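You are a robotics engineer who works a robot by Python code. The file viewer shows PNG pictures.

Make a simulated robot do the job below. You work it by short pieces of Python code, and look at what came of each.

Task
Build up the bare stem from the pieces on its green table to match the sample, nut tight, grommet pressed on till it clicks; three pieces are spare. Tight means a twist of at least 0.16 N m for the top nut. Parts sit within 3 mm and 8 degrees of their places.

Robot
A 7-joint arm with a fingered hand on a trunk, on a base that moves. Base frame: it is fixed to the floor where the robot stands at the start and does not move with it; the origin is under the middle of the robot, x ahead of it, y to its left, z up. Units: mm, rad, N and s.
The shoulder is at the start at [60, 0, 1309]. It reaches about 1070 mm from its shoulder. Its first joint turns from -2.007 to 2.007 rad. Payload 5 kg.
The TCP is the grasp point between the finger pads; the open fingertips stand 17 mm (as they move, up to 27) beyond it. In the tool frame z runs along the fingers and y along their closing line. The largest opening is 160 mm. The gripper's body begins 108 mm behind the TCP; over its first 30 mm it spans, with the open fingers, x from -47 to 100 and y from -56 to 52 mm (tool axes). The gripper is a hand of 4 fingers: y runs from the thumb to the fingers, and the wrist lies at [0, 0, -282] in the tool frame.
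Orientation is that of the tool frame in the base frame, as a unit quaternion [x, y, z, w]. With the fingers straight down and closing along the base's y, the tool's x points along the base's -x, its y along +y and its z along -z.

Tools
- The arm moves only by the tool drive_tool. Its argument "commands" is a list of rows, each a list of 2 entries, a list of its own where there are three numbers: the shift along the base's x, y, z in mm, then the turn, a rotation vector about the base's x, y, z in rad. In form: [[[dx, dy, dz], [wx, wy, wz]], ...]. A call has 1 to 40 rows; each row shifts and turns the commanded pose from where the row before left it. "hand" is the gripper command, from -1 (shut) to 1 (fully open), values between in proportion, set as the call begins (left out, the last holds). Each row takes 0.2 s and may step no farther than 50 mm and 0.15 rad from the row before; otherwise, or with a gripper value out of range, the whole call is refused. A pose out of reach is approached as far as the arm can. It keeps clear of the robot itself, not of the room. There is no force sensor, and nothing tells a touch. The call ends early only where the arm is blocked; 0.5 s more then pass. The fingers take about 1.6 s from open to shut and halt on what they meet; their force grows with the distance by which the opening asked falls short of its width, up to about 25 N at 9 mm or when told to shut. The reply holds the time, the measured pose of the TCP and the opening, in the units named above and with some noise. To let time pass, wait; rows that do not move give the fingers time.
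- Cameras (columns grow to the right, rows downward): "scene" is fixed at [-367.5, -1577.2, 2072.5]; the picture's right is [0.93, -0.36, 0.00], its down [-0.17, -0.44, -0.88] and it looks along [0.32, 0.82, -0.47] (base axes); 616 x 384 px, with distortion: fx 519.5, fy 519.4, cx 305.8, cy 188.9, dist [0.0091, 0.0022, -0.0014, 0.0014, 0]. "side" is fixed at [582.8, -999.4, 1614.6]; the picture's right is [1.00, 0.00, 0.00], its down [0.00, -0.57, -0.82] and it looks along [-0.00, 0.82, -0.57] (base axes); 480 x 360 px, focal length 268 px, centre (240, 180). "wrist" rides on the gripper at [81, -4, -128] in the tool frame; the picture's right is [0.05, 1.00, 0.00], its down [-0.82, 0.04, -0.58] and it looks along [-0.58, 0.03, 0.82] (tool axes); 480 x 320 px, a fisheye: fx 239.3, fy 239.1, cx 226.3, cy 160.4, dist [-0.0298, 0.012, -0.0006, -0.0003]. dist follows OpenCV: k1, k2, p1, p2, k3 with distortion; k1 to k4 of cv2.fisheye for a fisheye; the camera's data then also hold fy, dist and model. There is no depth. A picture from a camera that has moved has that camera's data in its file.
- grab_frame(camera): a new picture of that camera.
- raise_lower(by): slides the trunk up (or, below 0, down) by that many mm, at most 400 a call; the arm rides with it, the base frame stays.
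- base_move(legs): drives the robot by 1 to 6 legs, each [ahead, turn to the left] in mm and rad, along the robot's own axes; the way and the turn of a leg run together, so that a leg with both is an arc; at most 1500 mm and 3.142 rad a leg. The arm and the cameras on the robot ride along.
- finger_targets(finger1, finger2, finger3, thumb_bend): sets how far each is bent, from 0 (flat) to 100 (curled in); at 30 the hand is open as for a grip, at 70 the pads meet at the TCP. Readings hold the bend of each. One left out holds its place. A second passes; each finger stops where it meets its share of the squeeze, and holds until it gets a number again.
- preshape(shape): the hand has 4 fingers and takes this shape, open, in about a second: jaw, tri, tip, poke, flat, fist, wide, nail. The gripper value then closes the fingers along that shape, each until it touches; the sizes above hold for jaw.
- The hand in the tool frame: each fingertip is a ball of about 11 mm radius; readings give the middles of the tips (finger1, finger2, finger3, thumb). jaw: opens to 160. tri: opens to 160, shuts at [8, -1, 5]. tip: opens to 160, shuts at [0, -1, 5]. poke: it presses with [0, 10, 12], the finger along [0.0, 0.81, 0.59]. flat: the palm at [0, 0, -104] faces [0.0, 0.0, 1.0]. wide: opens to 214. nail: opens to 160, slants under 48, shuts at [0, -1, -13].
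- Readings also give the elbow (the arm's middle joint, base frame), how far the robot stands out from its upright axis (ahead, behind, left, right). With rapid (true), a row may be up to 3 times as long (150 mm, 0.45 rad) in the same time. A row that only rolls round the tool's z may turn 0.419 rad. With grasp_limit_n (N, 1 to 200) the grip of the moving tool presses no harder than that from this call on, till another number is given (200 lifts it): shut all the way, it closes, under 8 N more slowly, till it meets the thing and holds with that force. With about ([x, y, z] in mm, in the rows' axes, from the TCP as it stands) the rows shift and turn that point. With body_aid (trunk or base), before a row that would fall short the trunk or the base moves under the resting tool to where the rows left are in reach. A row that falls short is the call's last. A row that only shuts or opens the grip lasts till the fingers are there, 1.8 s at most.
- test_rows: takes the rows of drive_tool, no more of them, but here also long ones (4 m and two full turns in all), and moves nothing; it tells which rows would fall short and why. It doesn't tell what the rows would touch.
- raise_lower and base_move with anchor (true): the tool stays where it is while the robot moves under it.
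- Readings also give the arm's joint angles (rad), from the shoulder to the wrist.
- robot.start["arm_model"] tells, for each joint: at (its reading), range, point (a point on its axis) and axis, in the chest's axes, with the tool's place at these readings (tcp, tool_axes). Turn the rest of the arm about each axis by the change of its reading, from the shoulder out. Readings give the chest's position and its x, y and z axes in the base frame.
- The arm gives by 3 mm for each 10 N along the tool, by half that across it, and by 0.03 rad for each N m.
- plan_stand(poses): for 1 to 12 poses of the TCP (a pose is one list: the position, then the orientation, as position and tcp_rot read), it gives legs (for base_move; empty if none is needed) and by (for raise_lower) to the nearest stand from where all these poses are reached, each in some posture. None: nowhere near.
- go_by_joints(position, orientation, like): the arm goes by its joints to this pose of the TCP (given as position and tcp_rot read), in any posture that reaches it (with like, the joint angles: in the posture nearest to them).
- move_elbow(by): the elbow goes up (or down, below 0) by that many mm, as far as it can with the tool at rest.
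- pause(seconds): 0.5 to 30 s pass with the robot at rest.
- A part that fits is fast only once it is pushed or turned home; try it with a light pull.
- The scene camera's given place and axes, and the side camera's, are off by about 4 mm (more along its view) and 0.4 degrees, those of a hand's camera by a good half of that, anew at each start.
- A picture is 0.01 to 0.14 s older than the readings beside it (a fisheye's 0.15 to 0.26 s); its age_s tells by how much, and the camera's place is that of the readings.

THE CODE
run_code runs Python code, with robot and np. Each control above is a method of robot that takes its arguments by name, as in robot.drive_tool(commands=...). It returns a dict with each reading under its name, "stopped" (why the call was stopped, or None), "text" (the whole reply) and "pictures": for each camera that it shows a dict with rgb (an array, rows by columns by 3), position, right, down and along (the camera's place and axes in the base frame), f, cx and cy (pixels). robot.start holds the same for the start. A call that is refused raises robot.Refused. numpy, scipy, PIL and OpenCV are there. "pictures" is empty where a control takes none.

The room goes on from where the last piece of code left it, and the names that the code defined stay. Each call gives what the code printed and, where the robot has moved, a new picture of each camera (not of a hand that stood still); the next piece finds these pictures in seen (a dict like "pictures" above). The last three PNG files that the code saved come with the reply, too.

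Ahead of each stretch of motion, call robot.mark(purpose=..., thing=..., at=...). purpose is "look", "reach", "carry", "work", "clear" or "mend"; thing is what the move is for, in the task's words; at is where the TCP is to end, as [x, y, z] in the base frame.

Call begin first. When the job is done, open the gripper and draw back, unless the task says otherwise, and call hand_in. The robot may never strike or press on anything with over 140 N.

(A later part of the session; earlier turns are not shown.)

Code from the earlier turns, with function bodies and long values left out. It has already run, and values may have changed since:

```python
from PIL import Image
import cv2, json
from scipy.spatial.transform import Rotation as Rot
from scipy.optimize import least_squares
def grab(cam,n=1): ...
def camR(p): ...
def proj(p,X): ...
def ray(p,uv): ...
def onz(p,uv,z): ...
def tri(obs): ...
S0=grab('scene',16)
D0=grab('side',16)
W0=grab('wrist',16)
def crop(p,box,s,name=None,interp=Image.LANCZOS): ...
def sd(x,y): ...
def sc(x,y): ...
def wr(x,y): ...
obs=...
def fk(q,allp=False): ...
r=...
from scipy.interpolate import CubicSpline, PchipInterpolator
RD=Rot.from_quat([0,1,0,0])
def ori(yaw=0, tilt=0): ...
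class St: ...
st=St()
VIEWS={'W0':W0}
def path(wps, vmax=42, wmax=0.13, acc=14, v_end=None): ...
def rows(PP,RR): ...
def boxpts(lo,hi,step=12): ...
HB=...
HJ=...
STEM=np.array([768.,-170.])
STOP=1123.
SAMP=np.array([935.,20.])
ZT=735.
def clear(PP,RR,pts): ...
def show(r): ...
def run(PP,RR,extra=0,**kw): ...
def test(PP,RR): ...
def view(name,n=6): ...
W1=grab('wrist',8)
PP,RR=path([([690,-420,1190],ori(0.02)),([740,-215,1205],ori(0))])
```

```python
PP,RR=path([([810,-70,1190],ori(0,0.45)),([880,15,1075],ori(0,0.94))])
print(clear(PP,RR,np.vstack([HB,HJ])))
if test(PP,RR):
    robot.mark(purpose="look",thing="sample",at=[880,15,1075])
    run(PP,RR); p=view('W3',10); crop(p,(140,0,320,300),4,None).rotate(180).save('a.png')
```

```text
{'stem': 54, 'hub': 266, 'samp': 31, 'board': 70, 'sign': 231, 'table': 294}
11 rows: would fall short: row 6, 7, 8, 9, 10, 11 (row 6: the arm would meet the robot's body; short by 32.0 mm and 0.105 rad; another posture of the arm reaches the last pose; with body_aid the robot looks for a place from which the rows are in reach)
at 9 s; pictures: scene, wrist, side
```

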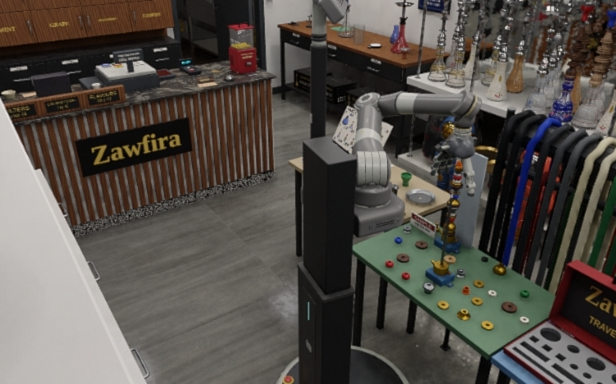

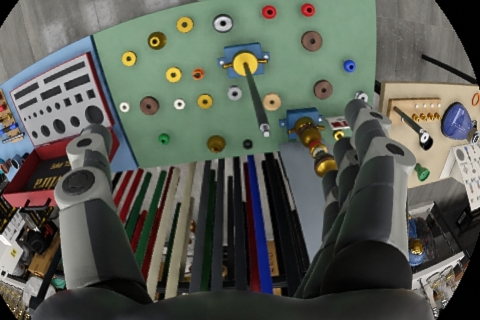

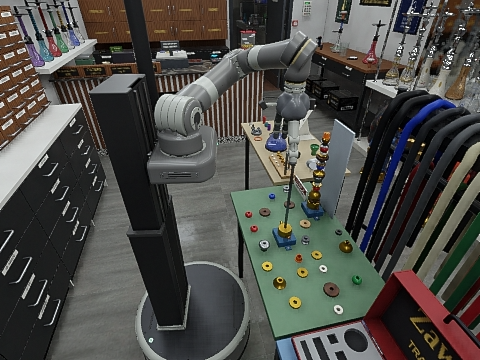

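```python
print(st.r['text'])
CH=np.array(st.r['chest position']); CR=np.array(st.r['chest axes']).T
def fkb(q,r=None):
    r=r or st.r; CH=np.array(r['chest position']); CR=np.array(r['chest axes']).T
    p,R,pts=fk(q,True); return CR@p+CH,CR@R,pts@CR.T+CH
print(fkb(st.r['joint angles'])[0])
def ik_family(p,R,q0,q3s):
    out=[]
    q=np.array(q0,float)
    for q3 in q3s:
        def f(x):
            qq=np.r_[x[:2],q3,x[2:]]; a,b,_=fkb(qq)
            return np.r_[a-p,300*Rot.from_matrix(b@R.as_matrix().T).as_rotvec()]
        s=least_squares(f,np.r_[q[:2],q[3:]]); q=np.r_[s.x[:2],q3,s.x[2:]]
        print(round(q3,2),q,'elbow',fkb(q)[2][3].round(),'res',round(s.cost,2))
ik_family(st.p,st.R,st.r['joint angles'],np.linspace(-2.0,1.5,8))
print()
ik_family(np.array([880,15,1075.]),ori(0,0.94),[-0.5,0.3,0,2.3,0,0,3],np.linspace(0,-2.0,5))
for wps in ([([810,-70,1190],ori(-0.1,0.3)),([880,15,1085],ori(-0.3,0.8))],
            [([810,-70,1190],ori(0.1,0.2)),([880,15,1085],ori(0.1,0.75))],
            [([820,-70,1190],ori(0,0.1)),([875,15,1085],ori(0,0.6))]):
    PP,RR=path(wps);print(clear(PP,RR,np.vstack([HB,HJ])));test(PP,RR)
```

```text
t: 8.8
position: [737.3, -214.8, 1205.0]
tcp_rot: [-0.003, 1.0, -0.001, 0.0]
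grip_width: 159.9
shape: jaw
bend: [30.0, 30.0, 30.0, 30.0]
fingertips: [[29.8, 90.0, 6.2], [-0.4, 90.7, 6.6], [-30.5, 89.4, 5.8], [-0.2, -91.5, 3.9]]
joint angles: [-1.154, 1.415, -2.019, 2.306, 0.346, 2.238, 2.716]
elbow: [562.9, 124.2, 1385.9]
joints allow a turn about the tool's z of: [0.873, -6.283]
trunk travel left (down, up): [-918.0, 72.0]
robot x, y, heading: [332.4, -215.0, 0.043]
stands out: [471.0, 302.0, 404.0, 345.0]
chest position: [331.9, -216.1, 1310.0]
chest axes: [[0.9991, 0.0426, -0.0001], [-0.0426, 0.9991, -0.0002], [0.0001, 0.0002, 1.0]]
[ 738.15 -213.25 1205.03]
-2.0 [-1.17  1.37 -2.    2.3   0.37  2.17  2.78] elbow [ 558.  126. 1403.] res 0.0
-1.5 [-1.52 -0.15 -1.5   2.26 -0.48  1.09  4.6 ] elbow [ 431. -270. 1693.] res 122.46
-1.0 [-1.   -0.12 -1.    2.3  -0.42  1.07  4.55] elbow [ 407. -253. 1697.] res 0.0
-0.5 [-0.47 -0.07 -0.5   2.3  -0.33  1.06  4.47] elbow [ 407. -227. 1698.] res 0.0
0.0 [ 0.05 -0.06  0.    2.3  -0.28  1.06  4.42] elbow [ 407. -214. 1699.] res 0.0
0.5 [ 0.56 -0.07  0.5   2.3  -0.24  1.06  4.38] elbow [ 407. -200. 1698.] res 0.0
1.0 [ 1.1  -0.12  1.    2.3  -0.16  1.07  4.29] elbow [ 408. -174. 1697.] res 0.0
1.5 [ 1.62 -0.15  1.5   2.26 -0.11  1.09  4.22] elbow [ 432. -157. 1693.] res 121.06

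0.0 [-0.68  0.55  0.    2.41  1.08 -0.94  4.79] elbow [ 568.  -59. 1620.] res 0.0
-0.5 [-1.15  0.61 -0.5   2.41  0.9  -0.72  5.02] elbow [ 501.   14. 1606.] res 0.0
-1.0 [-1.61  0.92 -1.    2.41  0.31 -0.48  5.75] elbow [ 398.  108. 1528.] res 0.0
-1.5 [-1.95  1.97 -1.5   2.41 -0.56 -1.12  7.69] elbow [ 283.  127. 1157.] res 0.0
-2.0 [-1.73  2.81 -2.    2.41 -0.1  -1.9   8.61] elbow [398. -66. 950.] res 0.0
{'stem': 49, 'hub': 268, 'samp': 12, 'board': 41, 'sign': 240, 'table': 306}
11 rows: would fall short: row 6, 7, 8, 9, 10, 11 (row 6: the arm would meet the robot's body; short by 26.0 mm and 0.087 rad; another posture of the arm reaches the last pose; with body_aid the robot looks for a place from which the rows are in reach)
{'stem': 58, 'hub': 277, 'samp': 35, 'board': 75, 'sign': 248, 'table': 307}
11 rows: would fall short: row 7, 8, 9, 10, 11 (row 7: the arm would meet the robot's body; short by 22.0 mm and 0.07 rad; another posture of the arm reaches the last pose; with body_aid the robot looks for a place from which the rows are in reach)
{'stem': 58, 'hub': 272, 'samp': 21, 'board': 68, 'sign': 251, 'table': 311}
11 rows: would fall short: row 7, 8, 9, 10, 11 (row 7: the arm would meet the robot's body; short by 14.0 mm and 0.035 rad; another posture of the arm reaches the last pose; with body_aid the robot looks for a place from which the rows are in reach)
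at 9 s; pictures: scene, wrist, side
```

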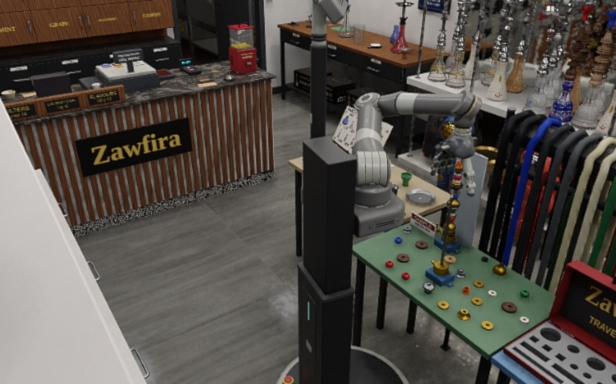

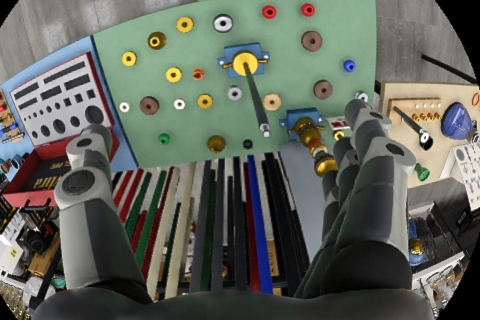

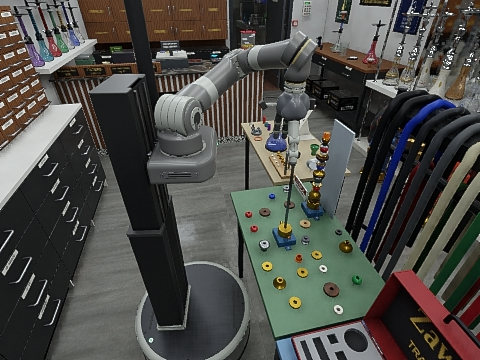

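```python
def ik(p,R,q0,q3=0.0):
    def f(x):
        qq=np.r_[x[:2],q3,x[2:]]; a,b,_=fkb(qq)
        return np.r_[a-p,300*Rot.from_matrix(b@R.as_matrix().T).as_rotvec()]
    q0=np.array(q0,float); s=least_squares(f,np.r_[q0[:2],q0[3:]]); return np.r_[s.x[:2],q3,s.x[2:]],s.cost
qc=np.array(st.r['joint angles'])
for p,R in [((790,-40,1230),ori(0.25,0.2)),((800,-30,1250),ori(0.25,0.3)),((820,-15,1230),ori(0.25,0.4))]:
  for q3 in (0,-0.6):
    q,c=ik(np.array(p,float),R,[-0.3,0.1,0,2.2,0,0.8,-1.8],q3)
    F=[fkb(qc+(q-qc)*t) for t in np.linspace(0,1,21)]
    PP=np.array([f[0] for f in F]);RR=Rot.from_matrix([f[1] for f in F])
    print(p,q,round(c,2),clear(PP,RR,np.vstack([HB,HJ]))); print(PP[::4].round().tolist())
for p,R in [((881,6,1073),ori(0.25,0.8)),((881,6,905),ori(0.25,0.9))]:
    print(ik(np.array(p,float),R,[-0.4,0.4,0,2.3,0,-0.5,-1.8]))
```

```text
(790, -40, 1230) [-0.39 -0.02  0.    2.19 -0.29  0.9  -1.59] 0.0 {'stem': 0, 'hub': 221, 'samp': 76, 'board': 178, 'sign': 348, 'table': 287}
[[738.0, -213.0, 1205.0], [660.0, -238.0, 1138.0], [618.0, -226.0, 1107.0], [635.0, -194.0, 1096.0], [708.0, -133.0, 1125.0], [790.0, -40.0, 1230.0]]
(790, -40, 1230) [-1.   -0.02 -0.6   2.19 -0.31  0.9  -1.57] 0.0 {'stem': 0, 'hub': 272, 'samp': 73, 'board': 175, 'sign': 366, 'table': 339}
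[[738.0, -213.0, 1205.0], [676.0, -227.0, 1166.0], [646.0, -225.0, 1146.0], [663.0, -204.0, 1134.0], [723.0, -144.0, 1149.0], [790.0, -40.0, 1230.0]]
(800, -30, 1250) [-0.42 -0.07  0.    2.21 -0.31  0.82 -1.51] 0.0 {'stem': 0, 'hub': 227, 'samp': 62, 'board': 166, 'sign': 350, 'table': 292}
[[738.0, -213.0, 1205.0], [658.0, -239.0, 1140.0], [617.0, -228.0, 1109.0], [640.0, -196.0, 1098.0], [719.0, -131.0, 1131.0], [800.0, -30.0, 1250.0]]
(800, -30, 1250) [-1.04 -0.08 -0.6   2.21 -0.39  0.83 -1.44] 0.0 {'stem': 0, 'hub': 281, 'samp': 62, 'board': 163, 'sign': 370, 'table': 348}
[[738.0, -213.0, 1205.0], [671.0, -228.0, 1169.0], [640.0, -229.0, 1150.0], [664.0, -210.0, 1139.0], [732.0, -144.0, 1157.0], [800.0, -30.0, 1250.0]]
(820, -15, 1230) [-0.45 -0.03  0.    2.25 -0.34  0.62 -1.35] 0.0 {'stem': 0, 'hub': 214, 'samp': 42, 'board': 142, 'sign': 329, 'table': 281}
[[738.0, -213.0, 1205.0], [650.0, -249.0, 1138.0], [608.0, -249.0, 1103.0], [639.0, -221.0, 1081.0], [733.0, -142.0, 1106.0], [820.0, -15.0, 1230.0]]
(820, -15, 1230) [-1.06 -0.03 -0.6   2.25 -0.38  0.62 -1.32] 0.0 {'stem': 15, 'hub': 272, 'samp': 39, 'board': 140, 'sign': 354, 'table': 339}
[[738.0, -213.0, 1205.0], [666.0, -238.0, 1166.0], [637.0, -250.0, 1144.0], [671.0, -233.0, 1125.0], [750.0, -155.0, 1136.0], [820.0, -15.0, 1230.0]]
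(array([-0.48,  0.45,  0.  ,  2.44,  0.54, -0.66, -1.53]), np.float64(1.0413468431477039e-22))
(array([-0.5 ,  1.03,  0.  ,  2.29,  0.61, -1.26, -1.16]), np.float64(1.0165335944006912e-25))
at 9 s; pictures: none, as the robot has not moved
```

```python
st.yaw=0.;st.tilt=0.
def path(wps,vmax=42,wmax=0.13,acc=14,v_end=None):
    # wps: list of (pos,yaw,tilt); smooth curve from the commanded pose
    Y=np.array([np.r_[st.p,st.yaw,st.tilt]]+[np.r_[np.array(w[0],float),w[1],w[2]] for w in wps])
    D=np.diff(Y,axis=0); d=np.maximum(np.maximum(np.linalg.norm(D[:,:3],axis=1),np.linalg.norm(D[:,3:],axis=1)*vmax/wmax*0.5),1e-3)
    s=np.r_[0,np.cumsum(d)]; f=PchipInterpolator(s,Y)
    u=np.linspace(0,s[-1],800); D=np.diff(f(u),axis=0)
    dl=np.maximum(np.linalg.norm(D[:,:3],axis=1),np.linalg.norm(D[:,3:],axis=1)*vmax/wmax)+1e-9
    L=np.r_[0,np.cumsum(dl)]; a_end=acc if v_end is None else v_end
    v=np.minimum(vmax,np.minimum(np.sqrt(2*acc*(L[:-1]+dl/2)),np.sqrt(2*a_end*(L[-1]-L[:-1]-dl/2))))
    T=np.r_[0,np.cumsum(dl/v)]; n=max(1,int(np.ceil(T[-1])))
    return f(np.interp(np.linspace(0,T[-1],n+1),T,u))
def PR(Y): return Y[:,:3],Rot.concatenate([ori(y[3],y[4]) for y in Y])
def go(Y,extra=0,**kw):
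    r=run(*PR(Y),extra=extra,**kw); st.yaw,st.tilt=Y[-1,3:]; return r
def chk(Y,pts=None,**kw):
    print(clear(*PR(Y),np.vstack([HB,HJ]) if pts is None else pts)); return test(*PR(Y))
TP=2*np.pi
Y=path([((765,-150,1225),2.5,0),((800,-50,1215),TP+0.1,0),((850,-5,1160),TP+0.25,0.45),((881,6,1075),TP+0.25,0.8)],wmax=0.33)
print(len(Y)); chk(Y)
```

```text
28
{'stem': 70, 'hub': 272, 'samp': 44, 'board': 90, 'sign': 241, 'table': 296}
27 rows: every row is in reach
at 9 s; pictures: scene, wrist, side
```

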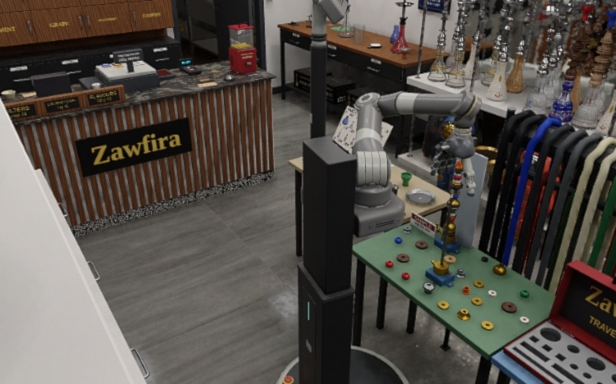

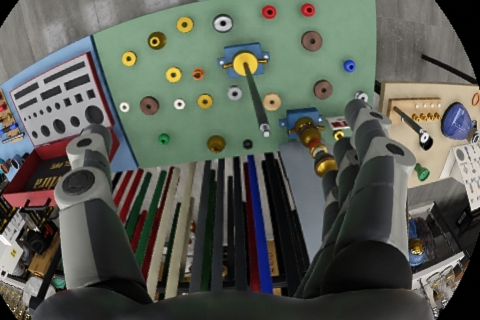

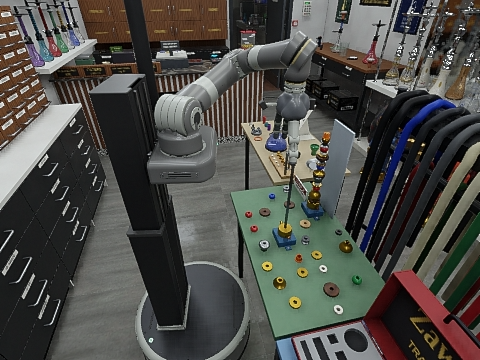

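```python
Y=path([((765,-150,1225),2.8,0),((800,-55,1215),TP+0.1,0)],wmax=0.3,acc=20)
print(len(Y),clear(*PR(Y),np.vstack([HB,HJ])))
robot.mark(purpose="look",thing="sample",at=[881,6,1075])
r=go(Y,rapid=True); st.yaw-=TP; print(r['elbow'])
p=view('W3'); crop(p,(90,0,390,300),4,'a.png')
Y=path([((850,-5,1160),0.25,0.45),((881,6,1075),0.25,0.8)]); chk(Y)
```

```text
25 {'stem': 70, 'hub': 386, 'samp': 54, 'board': 129, 'sign': 406, 'table': 453}
t 13.9 pos [798.4, -54.4, 1215.5] err [-1.6  0.6  0.5] roterr [-0.  4.  4.] w 159.9 stop None q [-1.166, 0.208, -0.916, 2.04, -0.117, 1.155, -1.799] trunk [-918.0, 72.0]
[458.8, -129.3, 1682.6]
{'stem': 71, 'hub': 272, 'samp': 44, 'board': 90, 'sign': 241, 'table': 296}
10 rows: every row is in reach
at 14 s; pictures: scene, wrist, side, a.png
```

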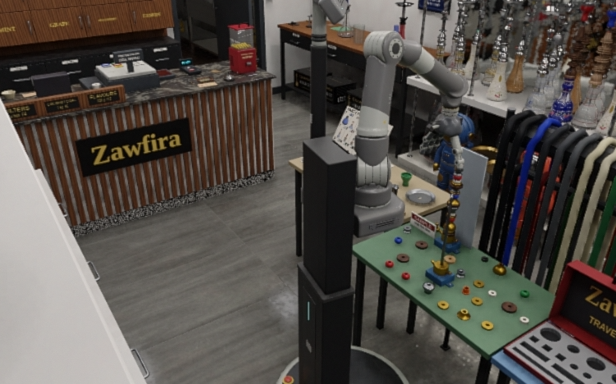

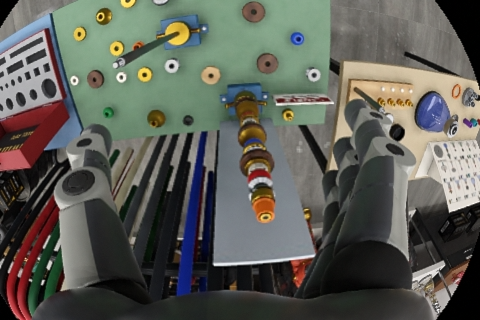

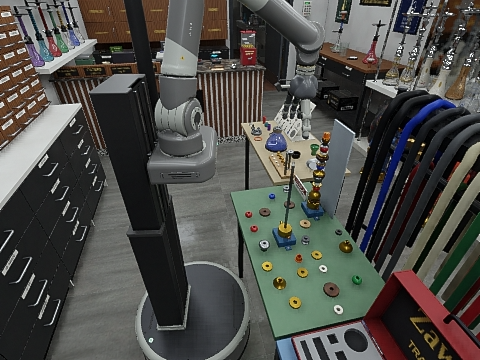

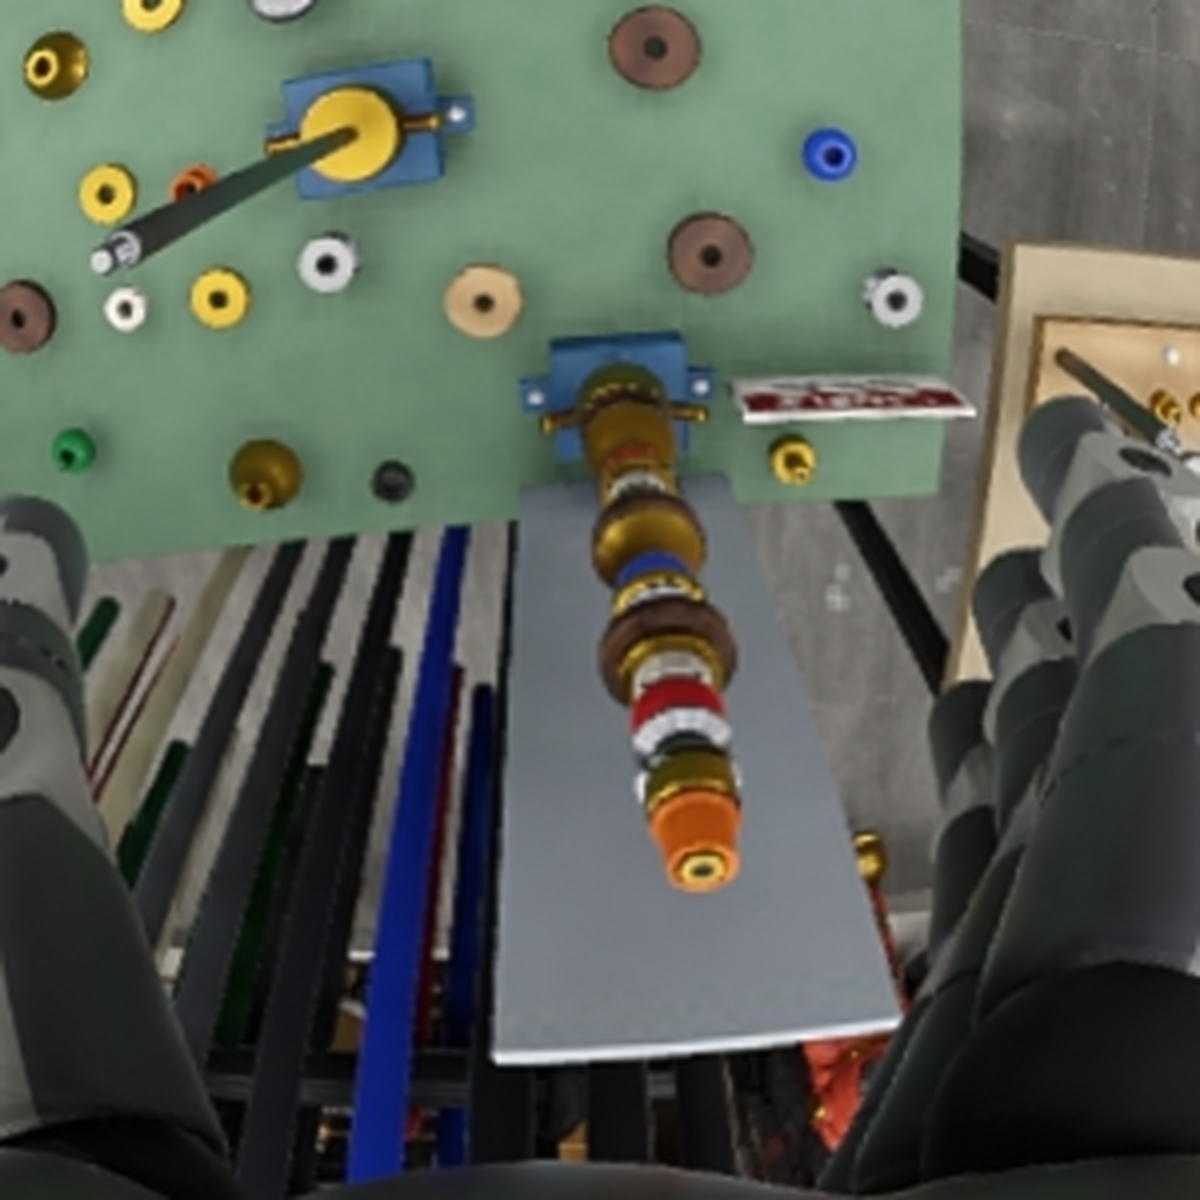

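```python
r=go(Y); print(r['elbow'])
p=view('W4',10); crop(p,(150,0,310,300),4.5,None).rotate(180).save('a.png')
```

```text
t 16.4 pos [879.2, 5.7, 1074.7] err [-1.8 -0.3 -0.3] roterr [-1.  1. -0.] w 159.9 stop None q [-0.808, 0.464, -0.34, 2.449, 0.36, -0.6, -1.283] trunk [-918.0, 72.0]
[538.7, -66.3, 1637.0]
at 16 s; pictures: scene, wrist, side, a.png
```

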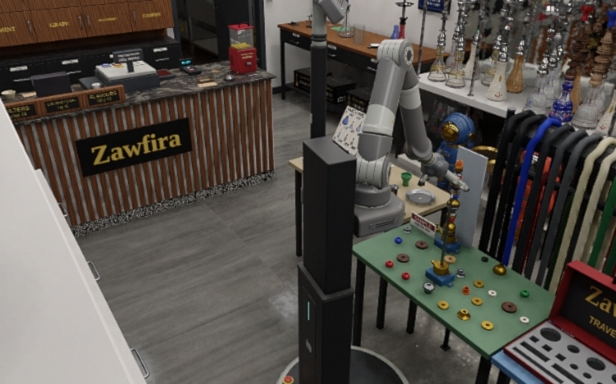

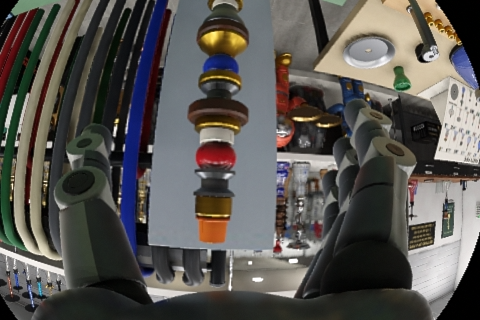

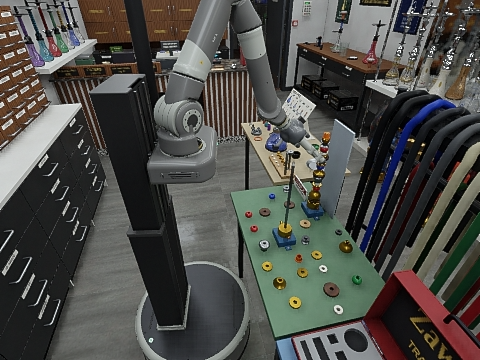

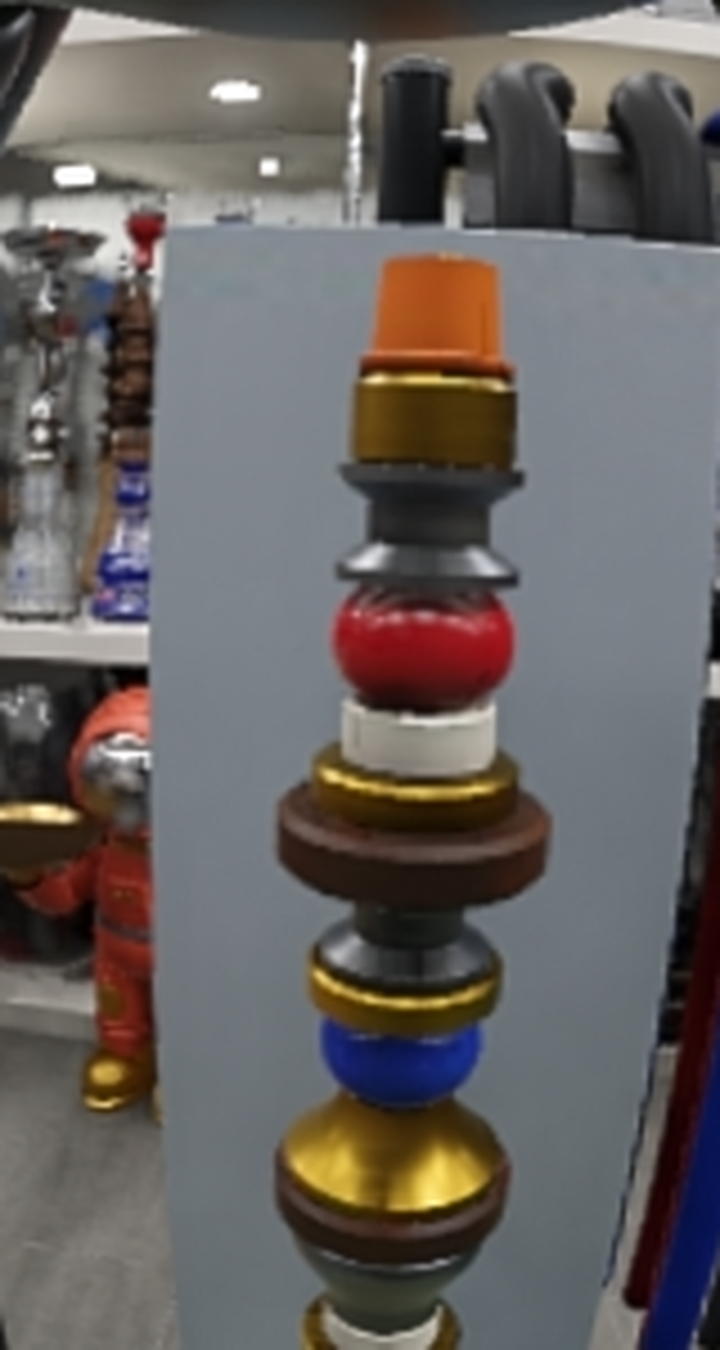

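```python
Y=path([((875,4,890),0.25,0.88)]); 
if chk(Y):
    robot.mark(purpose="look",thing="sample",at=[875,4,890])
    r=go(Y); p=view('W5',10); crop(p,(150,0,310,300),4.5,None).rotate(180).save('a.png')
```

```text
{'stem': 59, 'hub': 97, 'samp': 44, 'board': 90, 'sign': 87, 'table': 109}
8 rows: every row is in reach
t 18.2 pos [873.2, 3.1, 889.6] err [-1.8 -0.9 -0.4] roterr [ 2.  3. -1.] w 159.9 stop None q [-0.733, 1.082, -0.204, 2.283, 0.565, -1.203, -0.942] trunk [-918.0, 72.0]
at 18 s; pictures: scene, wrist, side, a.png
```

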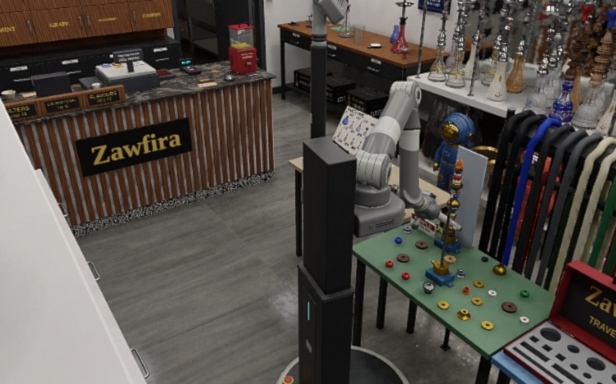

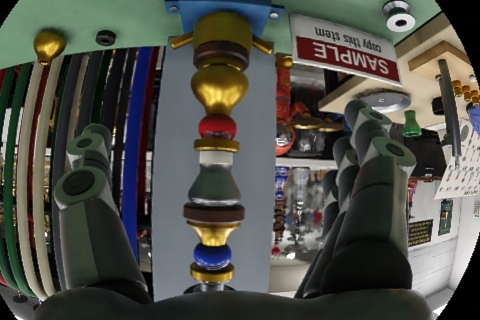

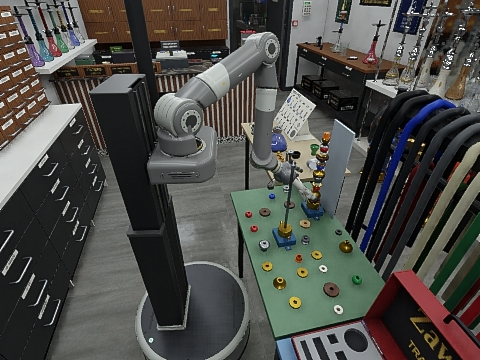

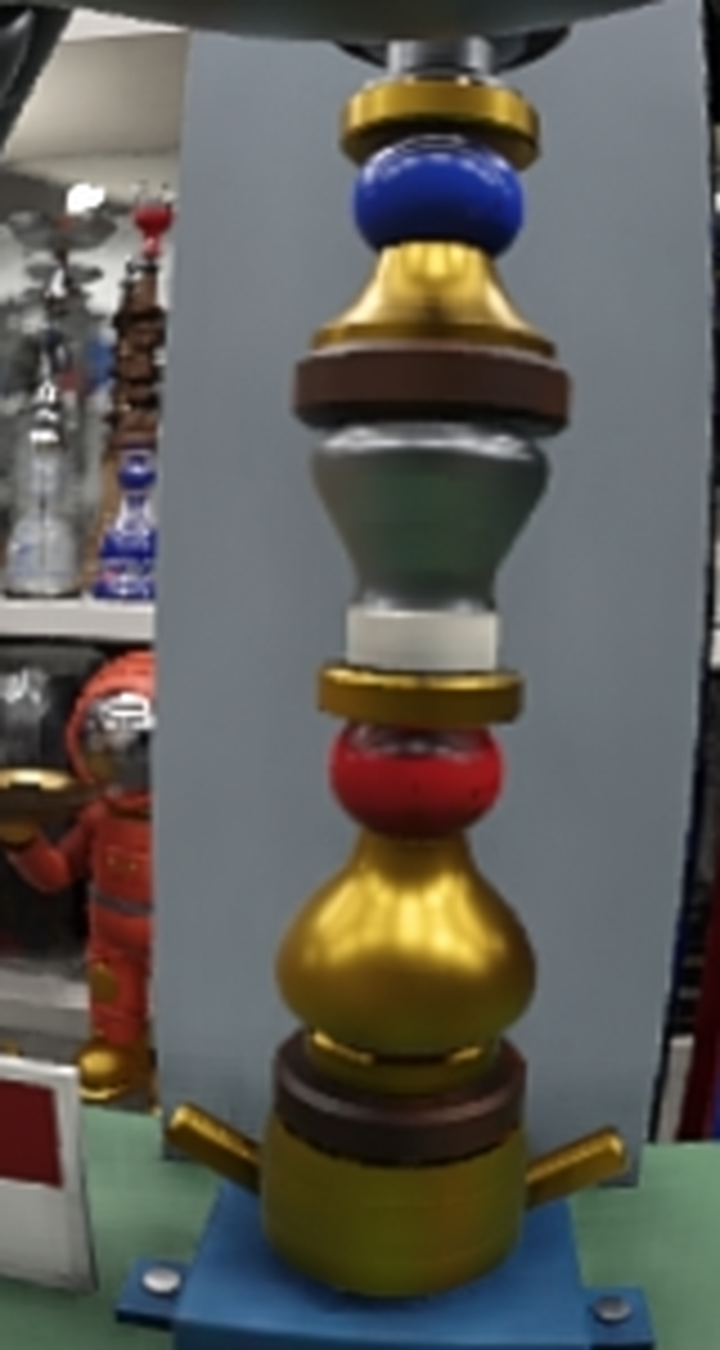

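```python
def c4(x,y): return np.array([90+x/4-.5,y/4-.5])
man={'W2':{k:c4(*v) for k,v in dict(goldC=(379,99),cbell=(532,93),redB=(719,48),redA=(876,39),gbell=(258,166),brownB=(890,165),goldD=(155,235),goldB=(334,299),blue=(1043,268),brownA=(935,361),spoolB=(579,375),tan=(728,409),goldA=(461,408),whiteA=(358,416),brownC=(234,426),whiteB=(137,429),green=(293,563),onion=(502,598),nut=(999,545),spoolA=(1092,393),tip=(705,536),screwR=(527,249),screwL=(704,228),sscrewR=(770,496),sscrewL=(921,479)).items()},
'W3':{k:c4(*v) for k,v in dict(gbell=(42,67),brownB=(654,48),goldB=(105,194),blue=(834,156),brownA=(711,257),spoolB=(326,264),tan=(483,302),goldA=(218,300),whiteA=(125,309),brownC=(17,318),green=(68,457),onion=(254,495),nut=(795,465),spoolA=(897,300),tip=(101,261),screwL=(456,114),sscrewR=(535,397),sscrewL=(701,386),stip=(703,870)).items()},
'W0':{k:wr(*v[2]) for k,v in obs.items() if v[2] and k in('tan','spoolB','cbell','goldA','whiteA','goldB','goldC','gbell','brownC','goldD','whiteB')}}
man['W0']['screwR']=wr(750,379); man['W0']['screwL']=wr(945,350)
crop(VIEWS['W1'],(240,70,470,230),5,'a.png'); crop(VIEWS['W5'],(0,0,480,110),3,'b.png')
```

```text
at 18 s; pictures: a.png, b.png
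```

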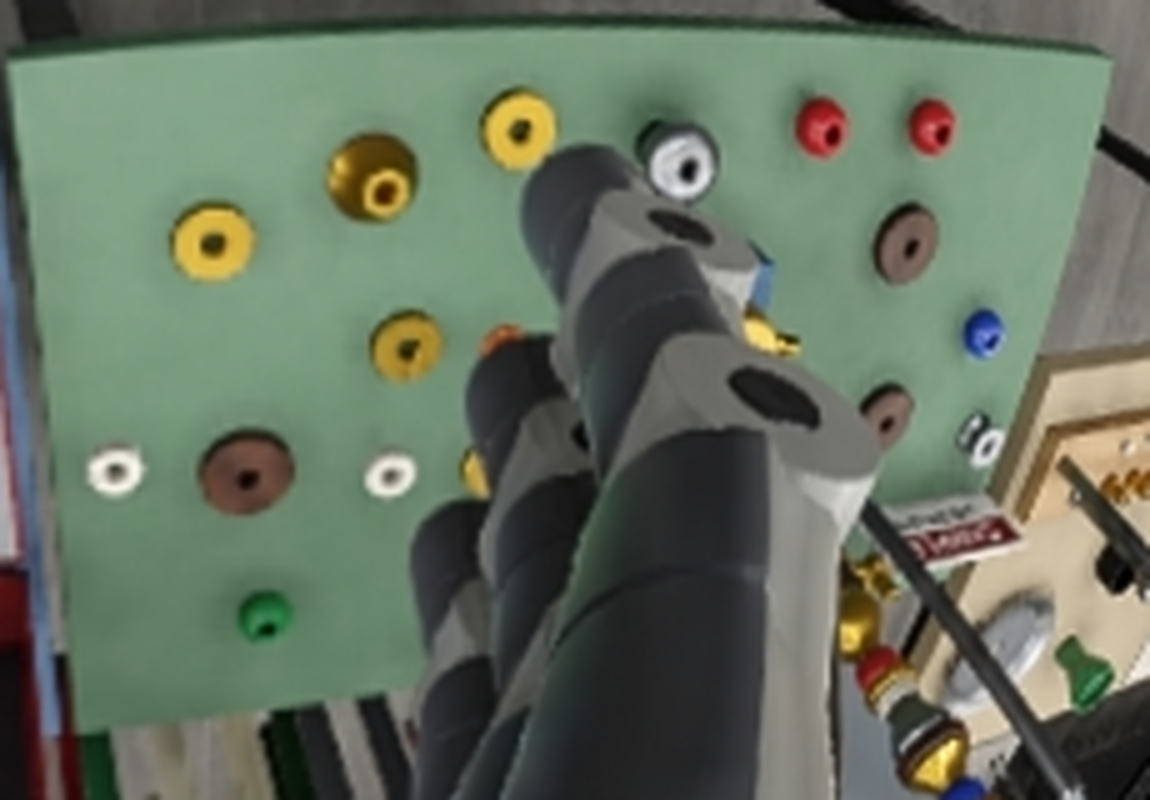

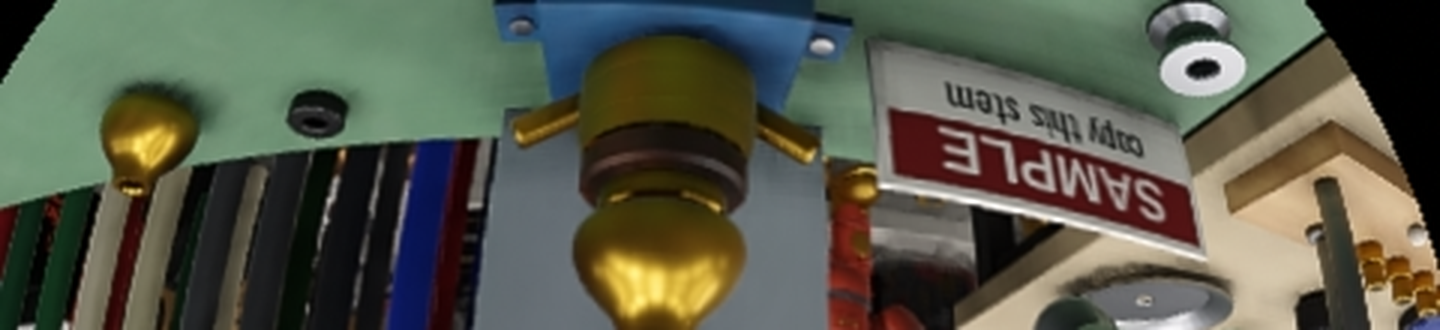

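```python
def c5(x,y): return np.array([240+x/5-.5,70+y/5-.5])
man['W1']={k:c5(*v) for k,v in dict(goldC=(520,131),cbell=(688,169),redB=(832,133),redA=(943,132),gbell=(385,193),goldD=(213,244),brownB=(911,248),goldB=(409,350),blue=(992,340),brownA=(888,424),spoolA=(987,446),whiteB=(115,471),brownC=(246,479),whiteA=(391,475),green=(266,622)).items()}
man['W5']={k:np.array(v)/3-.5 for k,v in dict(spoolA=(1203,68),sscrewR=(521,27),sscrewL=(822,47),onion=(131,187)).items()}
flat=['spoolA','brownA','brownB','tan','spoolB','cbell','goldA','whiteA','goldB','goldC','gbell','brownC','goldD','whiteB']
man['D0']={k:sd(*obs[k][0]) for k in flat}; man['S0']={k:sc(*obs[k][1]) for k in flat}
VIEWS['D0']=D0;VIEWS['S0']=S0
def adj(p,d):
    R=camR(p); q=dict(p); q['position']=np.array(p['position'])+R.T@d[:3]; R2=Rot.from_rotvec(d[3:6]).as_matrix()@R
    q['right'],q['down'],q['along']=R2; return q
def adjw(p,d,c):
    R=camR(p); q=dict(p); Rw=Rot.from_rotvec(d[3:6]).as_matrix(); q['position']=c+Rw@(np.array(p['position'])-c)+d[:3]; R2=R@Rw.T
    q['right'],q['down'],q['along']=R2; return q
def tcp_of(p): return np.array(p['position'])+camR(p)[2]*151.5
def BA(man,X0,extra=None,sig=0.35):
    names=sorted({k for v in man.values() for k in v}); names=[k for k in names if sum(k in v for v in man.values())>=2]
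    vs=list(man); wv=[v for v in vs if v[0]!='D' and v[0]!='S']
    def unpack(x):
        X={k:x[18+6*len(wv)+3*i:][:3] for i,k in enumerate(names)}
        C={v:adj(adjw(VIEWS[v],x[18+6*i:][:6],tcp_of(VIEWS[v])),x[:6]) for i,v in enumerate(wv)}
        for v in vs:
            if v[0]=='D': C[v]=adj(VIEWS[v],x[6:12])
            if v[0]=='S': C[v]=adj(VIEWS[v],x[12:18])
        return X,C
    def f(x):
        X,C=unpack(x); r=[]
        for v in vs:
            ks=[k for k in man[v] if k in X]
            r.append(((proj(C[v],[X[k] for k in ks])-np.array([man[v][k] for k in ks]))/sig).ravel())
        r.append(x[:6]/np.r_[[2.4]*3,[0.005]*3]); r.append(x[6:18]/np.tile(np.r_[4,4,8,[0.008]*3],2))
        r.append(x[18:18+6*len(wv)]/np.tile(np.r_[[0.5]*3,[0.0025]*3],len(wv)))
        if extra: r.append(np.array(extra(X,C,x)))
        return np.concatenate(r)
    x0=np.r_[np.zeros(18+6*len(wv)),np.concatenate([X0[k] if k in X0 else tri([(VIEWS[v],man[v][k]) for v in vs if k in man[v]])[0] for k in names])]
    s=least_squares(f,x0,x_scale='jac',loss='soft_l1',f_scale=2); X,C=unpack(s.x)
    cov=np.linalg.inv(s.jac.T@s.jac); sd_=np.sqrt(np.diag(cov))
    print('mount',s.x[:3],s.x[3:6]*1000,'sd',sd_[:3],sd_[3:6]*1000); 
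    for v in vs:
        ks=[k for k in man[v] if k in X]; e=proj(C[v],[X[k] for k in ks])-np.array([man[v][k] for k in ks]); print(v,'rms',np.sqrt((e**2).mean()).round(2),end='; ')
    print()
    return X,C,s.x,{k:sd_[18+6*len(wv)+3*i:][:3] for i,k in enumerate(names)}
def extra(X,C,x):
    r=[]
    for g in (['goldA','goldB','goldC','goldD'],['brownA','brownB','brownC'],['whiteA','whiteB'],['spoolA','spoolB'],['redA','redB','blue','green'],['screwL','screwR','sscrewL','sscrewR']):
        z=np.array([X[k][2] for k in g]); r+=list((z-z.mean())/0.2)
    return r
X,C,xs,SD=BA(man,{},extra)
for k in X: print(k,X[k].round(1),SD[k].round(1))
```

```text
mount [1.24 1.84 3.  ] [8.6  0.69 0.39] sd [2.29 1.78 1.38] [2.94 2.05 2.39]
W2 rms 0.16; W3 rms 0.15; W0 rms 0.18; W1 rms 0.25; W5 rms 0.16; D0 rms 0.11; S0 rms 0.16; 
blue [752.  120.6 741.5] [1.9 2.8 2.1]
brownA [836.2  57.8 732.7] [2.  2.7 2. ]
brownB [706.3  -1.  732.7] [1.9 2.6 2. ]
brownC [ 920.8 -423.   732.7] [2.2 2.6 2. ]
cbell [ 687.9 -227.5  755. ] [1.9 2.5 2.1]
gbell [ 736.1 -393.8  741.9] [2.1 2.5 2.1]
goldA [ 903.8 -263.3  728.6] [2.1 2.6 1.9]
goldB [ 829.4 -348.6  728.6] [2.1 2.5 1.9]
goldC [ 695.3 -320.8  728.6] [2.  2.5 1.9]
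goldD [ 781.3 -472.3  728.6] [2.1 2.5 1.9]
green [1025.9 -384.4  741.4] [2.4 2.7 2.1]
nut [969.  145.1 744.8] [3.4 4.  6.5]
onion [1034.3 -228.6  762. ] [2.  2.7 2.4]
redA [625.6 -24.3 741.5] [2.  2.7 2.1]
redB [ 649.  -119.9  741.5] [2.  2.6 2.1]
screwL [ 767.1 -114.4  727.3] [1.9 2.5 1.9]
screwR [ 791.5 -225.2  727.3] [2.  2.6 1.9]
spoolA [836.9 185.5 742.7] [1.8 2.9 2. ]
spoolB [ 871.  -186.4  742.7] [1.9 2.5 2. ]
sscrewL [929.7  71.2 727.4] [2.  2.6 1.9]
sscrewR [954.2 -40.6 727.3] [2.1 2.5 1.9]
tan [889.6 -83.2 733.3] [2.  2.6 2.3]
tip [ 779.3 -170.4 1115.4] [1.6 2.4 1.8]
whiteA [ 912.5 -333.7  731.5] [2.1 2.6 2. ]
whiteB [ 923.7 -499.7  731.5] [2.3 2.6 2. ]
at 18 s; pictures: none, as the robot has not moved
```

```python
def remap(p,Xg):
    h,w,_=Xg.shape; uv=proj(p,Xg.reshape(-1,3)).reshape(h,w,2).astype(np.float32)
    return np.clip(cv2.remap(p['rgbf'] if 'rgbf' in p else p['rgb'].astype(np.float32),uv[...,0],uv[...,1],cv2.INTER_CUBIC),0,255).astype(np.uint8)
def sideview(p,c,z0,z1,hw=40,s=4,grid=10):
    d=np.array([c[0]-p['position'][0],c[1]-p['position'][1],0]);d/=np.linalg.norm(d); rt=np.array([d[1],-d[0],0])
    u=(np.arange(2*hw*s)+.5)/s-hw; z=z1-(np.arange(int((z1-z0)*s))+.5)/s
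    G=np.array([c[0],c[1],0])+u[None,:,None]*rt+z[:,None,None]*np.array([0,0,1.])
    im=np.ascontiguousarray(remap(p,G))
    if grid:
        for zz in range(int(np.ceil(z0/grid)*grid),int(z1),grid):
            y=int((z1-zz)*s); cv2.line(im,(0,y),(14,y),(255,255,0),1); cv2.line(im,(2*hw*s-14,y),(2*hw*s,y),(255,255,0),1); cv2.putText(im,str(zz),(16,y+4),0,0.4,(255,255,0),1)
        for uu in range(-hw//10*10,hw+1,10):
            x=int((uu+hw)*s); cv2.line(im,(x,0),(x,10),(255,255,0),1); cv2.line(im,(x,im.shape[0]-10),(x,im.shape[0]),(255,255,0),1)
    return im
MOUNT=xs[:6].copy()
SAMP=(X['sscrewL'][:2]+X['sscrewR'][:2])/2; STEM=X['tip'][:2].copy(); STOP=X['tip'][2]; ZT=720.5; print(SAMP,(X['screwL']+X['screwR'])/2)
a=sideview(C['W5'],SAMP,740,1000,40,5); b=sideview(adj(VIEWS['W4'],MOUNT),SAMP,900,1160,40,5)
Image.fromarray(np.hstack([a,b])).save('a.png')
# nominal camera in tool frame
def toolcam(p,r):
    R=Rot.from_quat(r['tcp_rot']).as_matrix(); return R.T@(np.array(p['position'])-np.array(r['position'])), camR(p)@R
L=[toolcam(VIEWS[v],VIEWS[v]['read']) for v in ['W2','W3','W4','W5']]
for l in L: print(l[0],np.round(l[1],4).tolist())
CT0=dict(VIEWS['W5']); CT0['position']=np.mean([l[0] for l in L],0); CT0['right'],CT0['down'],CT0['along']=np.mean([l[1] for l in L],0)
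def circle_sphere(p,c,r,n=60):
    o=np.array(p['position']); d=np.array(c)-o; D=np.linalg.norm(d); d/=D; a=np.cross(d,[0.3,0.2,1]);a/=np.linalg.norm(a);b=np.cross(d,a)
    t=np.linspace(0,2*np.pi,n); return proj(p,o+d+np.tan(np.arcsin(r/D))*(np.cos(t)[:,None]*a+np.sin(t)[:,None]*b))
def overlay(p,box,s,curves):
    im=np.array(crop(p,box,s))
    for uv,col in curves:
        for q in (np.atleast_2d(uv)+.5-np.array(box[:2]))*s: cv2.circle(im,(int(q[0]),int(q[1])),1,col,-1)
    return im
tips=np.mean([l[2]['fingertips'] for l in st.log],0); print(tips)
cur=[(circle_sphere(c,t,11),col) for c,col in((CT0,(255,255,0)),(adj(CT0,MOUNT),(255,0,0))) for t in tips]
Image.fromarray(np.hstack([overlay(VIEWS['W3'],(50,90,140,200),6,cur),overlay(VIEWS['W3'],(310,90,410,200),6,cur)])).save('b.png')
```

```text
[941.96  15.31] [ 779.3  -169.79  727.33]
[  80.43   -4.27 -127.89] [[0.0502, 0.9987, -0.0003], [-0.8156, 0.0408, -0.5771], [-0.5764, 0.0292, 0.8166]]
[  80.79   -4.26 -127.88] [[0.053, 0.9986, -0.0007], [-0.8143, 0.0428, -0.5789], [-0.578, 0.0313, 0.8154]]
[  80.31   -3.04 -127.7 ] [[0.0515, 0.9987, 0.0001], [-0.815, 0.0421, -0.5779], [-0.5772, 0.0296, 0.8161]]
[  80.35   -3.94 -127.77] [[0.0509, 0.9987, 0.0006], [-0.8151, 0.0419, -0.5778], [-0.5771, 0.029, 0.8162]]
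[[ 29.8  90.    6.2]
 [ -0.4  90.7   6.6]
 [-30.5  89.4   5.8]
 [ -0.2 -91.5   3.9]]
at 18 s; pictures: a.png, b.png
```

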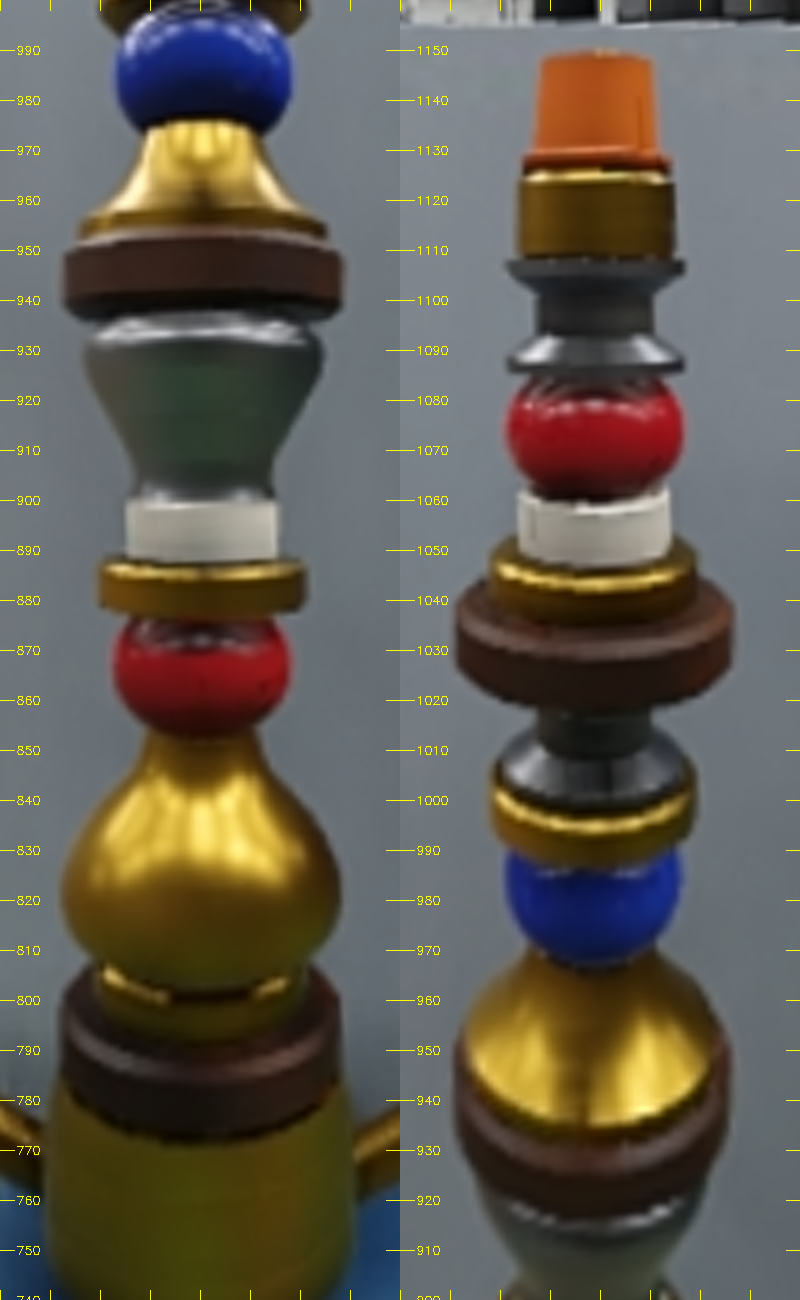

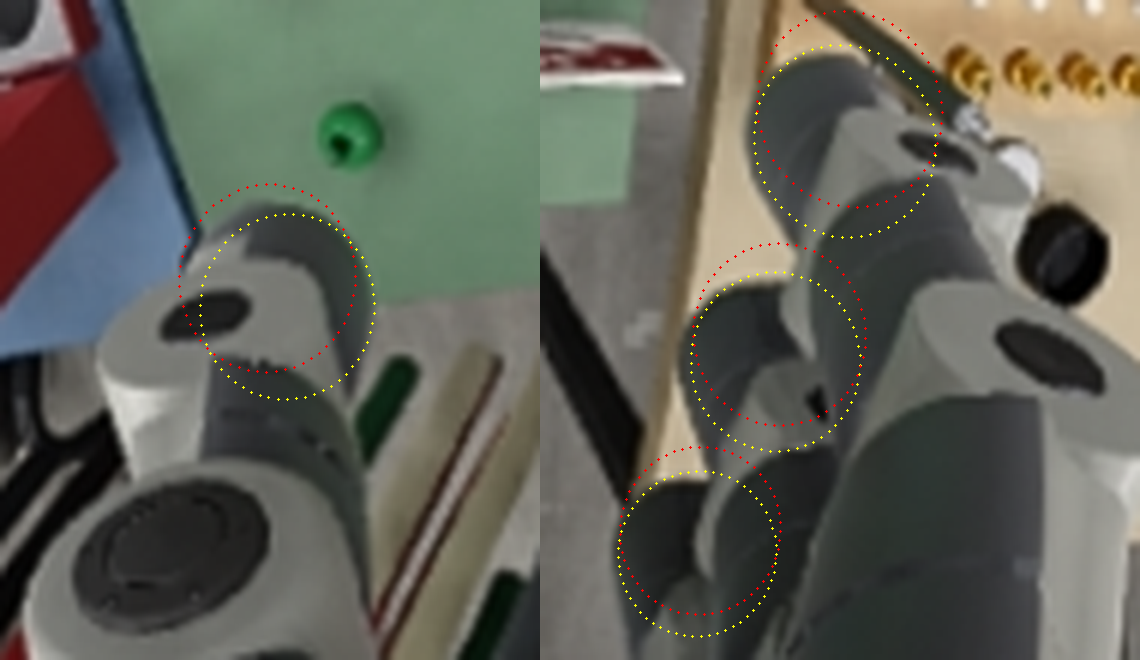

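```python
def jac(q):
    p,R,_=fkb(q); J=np.zeros((6,7))
    for i in range(7):
        d=np.zeros(7);d[i]=1e-5; p2,R2,_=fkb(q+d); J[:3,i]=(p2-p)/1e-5; J[3:,i]=300*Rot.from_matrix(R2@R.T).as_rotvec()/1e-5
    return J
def sim(Y,q0,sub=2):
    q=np.array(q0,float); out=[]
    Yi=np.array([np.interp(np.arange(0,len(Y)-1+1e-9,1/sub),np.arange(len(Y)),Y[:,j]) for j in range(5)]).T
    for y in Yi:
        for it in range(3):
            p,R,_=fkb(q); e=np.r_[y[:3]-p,300*Rot.from_matrix(ori(y[3],y[4]).as_matrix()@R.T).as_rotvec()]
            J=jac(q); q=q+J.T@np.linalg.solve(J@J.T+25*np.eye(6),e)
        out.append(q.copy())
    return np.array(out)
T=0.58
Y=path([((829,56,745),0.2,T)]); Q=sim(Y,st.r['joint angles']); print('brownA',Q[-1])
sv=(st.p.copy(),st.yaw,st.tilt)
def chain(wpl,q):
    sv=(st.p.copy(),st.yaw,st.tilt); YY=[]
    for name,w in wpl:
        Y=path(w); Q=sim(Y,q); q=Q[-1]; print(name,len(Y)-1,q,'q4max',Q[:,3].max().round(2),'q5',Q[:,4].min().round(2),Q[:,4].max().round(2),'|q6|min',abs(Q[:,5]).min().round(2),'q7',Q[:,6].min().round(2),Q[:,6].max().round(2))
        st.p=Y[-1,:3].copy();st.yaw,st.tilt=Y[-1,3:]; YY.append(Y)
    st.p,st.yaw,st.tilt=sv; return YY
YY=chain([('brownA',[((829,56,745),0.2,T)]),('top',[((815,30,900),-0.2,T),((790,-100,1130),-0.9,T),((775,-163,1150),-1.0,T)]),('down',[((775,-163,805),-1.0,T)]),
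 ('goldC',[((720,-110,850),-1.0,T),((680,-200,850),-1.0,T),((690,-315,745),-1.0,T)]),
 ('top',[((690,-280,950),-1.0,T),((720,-200,1130),-1.0,T),((775,-163,1150),-1.0,T)]),('down',[((775,-163,815),-1.0,T)]),
 ('onion',[((720,-110,850),-1.0,T),((690,-220,870),-0.8,T),((850,-310,870),-0.1,T),((1026,-230,750),0.3,T)]),
 ('top',[((1000,-240,900),0.2,T),((900,-200,1150),-0.5,T),((775,-163,1170),-1.0,T)])],st.r['joint angles'])
a=crop(VIEWS['W2'],(250,110,280,145),20);b=crop(VIEWS['W3'],(105,48,140,78),20)
im=Image.new('RGB',(1300,700));im.paste(a,(0,0));im.paste(b,(600,0));im.save('a.png')
```

```text
brownA [-0.79  1.3  -0.12  1.97  0.55 -0.75 -1.09]
brownA 7 [-0.79  1.3  -0.12  1.97  0.55 -0.75 -1.09] q4max 2.28 q5 0.55 0.57 |q6|min 0.75 q7 -1.09 -0.95
top 15 [-1.78  1.08 -1.63  2.39  0.58  0.89 -1.12] q4max 2.39 q5 0.55 1.41 |q6|min 0.15 q7 -1.61 -1.09
down 12 [-1.39  1.51 -0.77  2.15  1.69  0.37 -1.31] q4max 2.42 q5 0.58 1.69 |q6|min 0.37 q7 -1.31 -1.11
goldC 12 [-1.58  2.01 -0.64  2.29  2.36  0.85 -1.85] q4max 2.48 q5 1.36 2.36 |q6|min 0.28 q7 -1.85 -0.9
top 15 [-1.75  1.3  -1.71  2.39  0.73  1.1  -1.37] q4max 2.72 q5 0.73 2.36 |q6|min 0.84 q7 -1.96 -1.37
down 11 [-1.64  1.79 -0.96  2.17  1.61  0.81 -1.26] q4max 2.42 q5 0.73 1.61 |q6|min 0.81 q7 -1.37 -1.26
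onion 19 [-0.86  2.75 -1.83  1.65  2.7   1.57 -2.81] q4max 2.59 q5 1.45 2.71 |q6|min 0.79 q7 -2.81 -1.07
top 18 [-1.27  2.27 -2.34  2.38  0.41  2.64 -2.5 ] q4max 2.38 q5 0.41 2.7 |q6|min 1.57 q7 -2.99 -2.5
at 18 s; pictures: a.png
```

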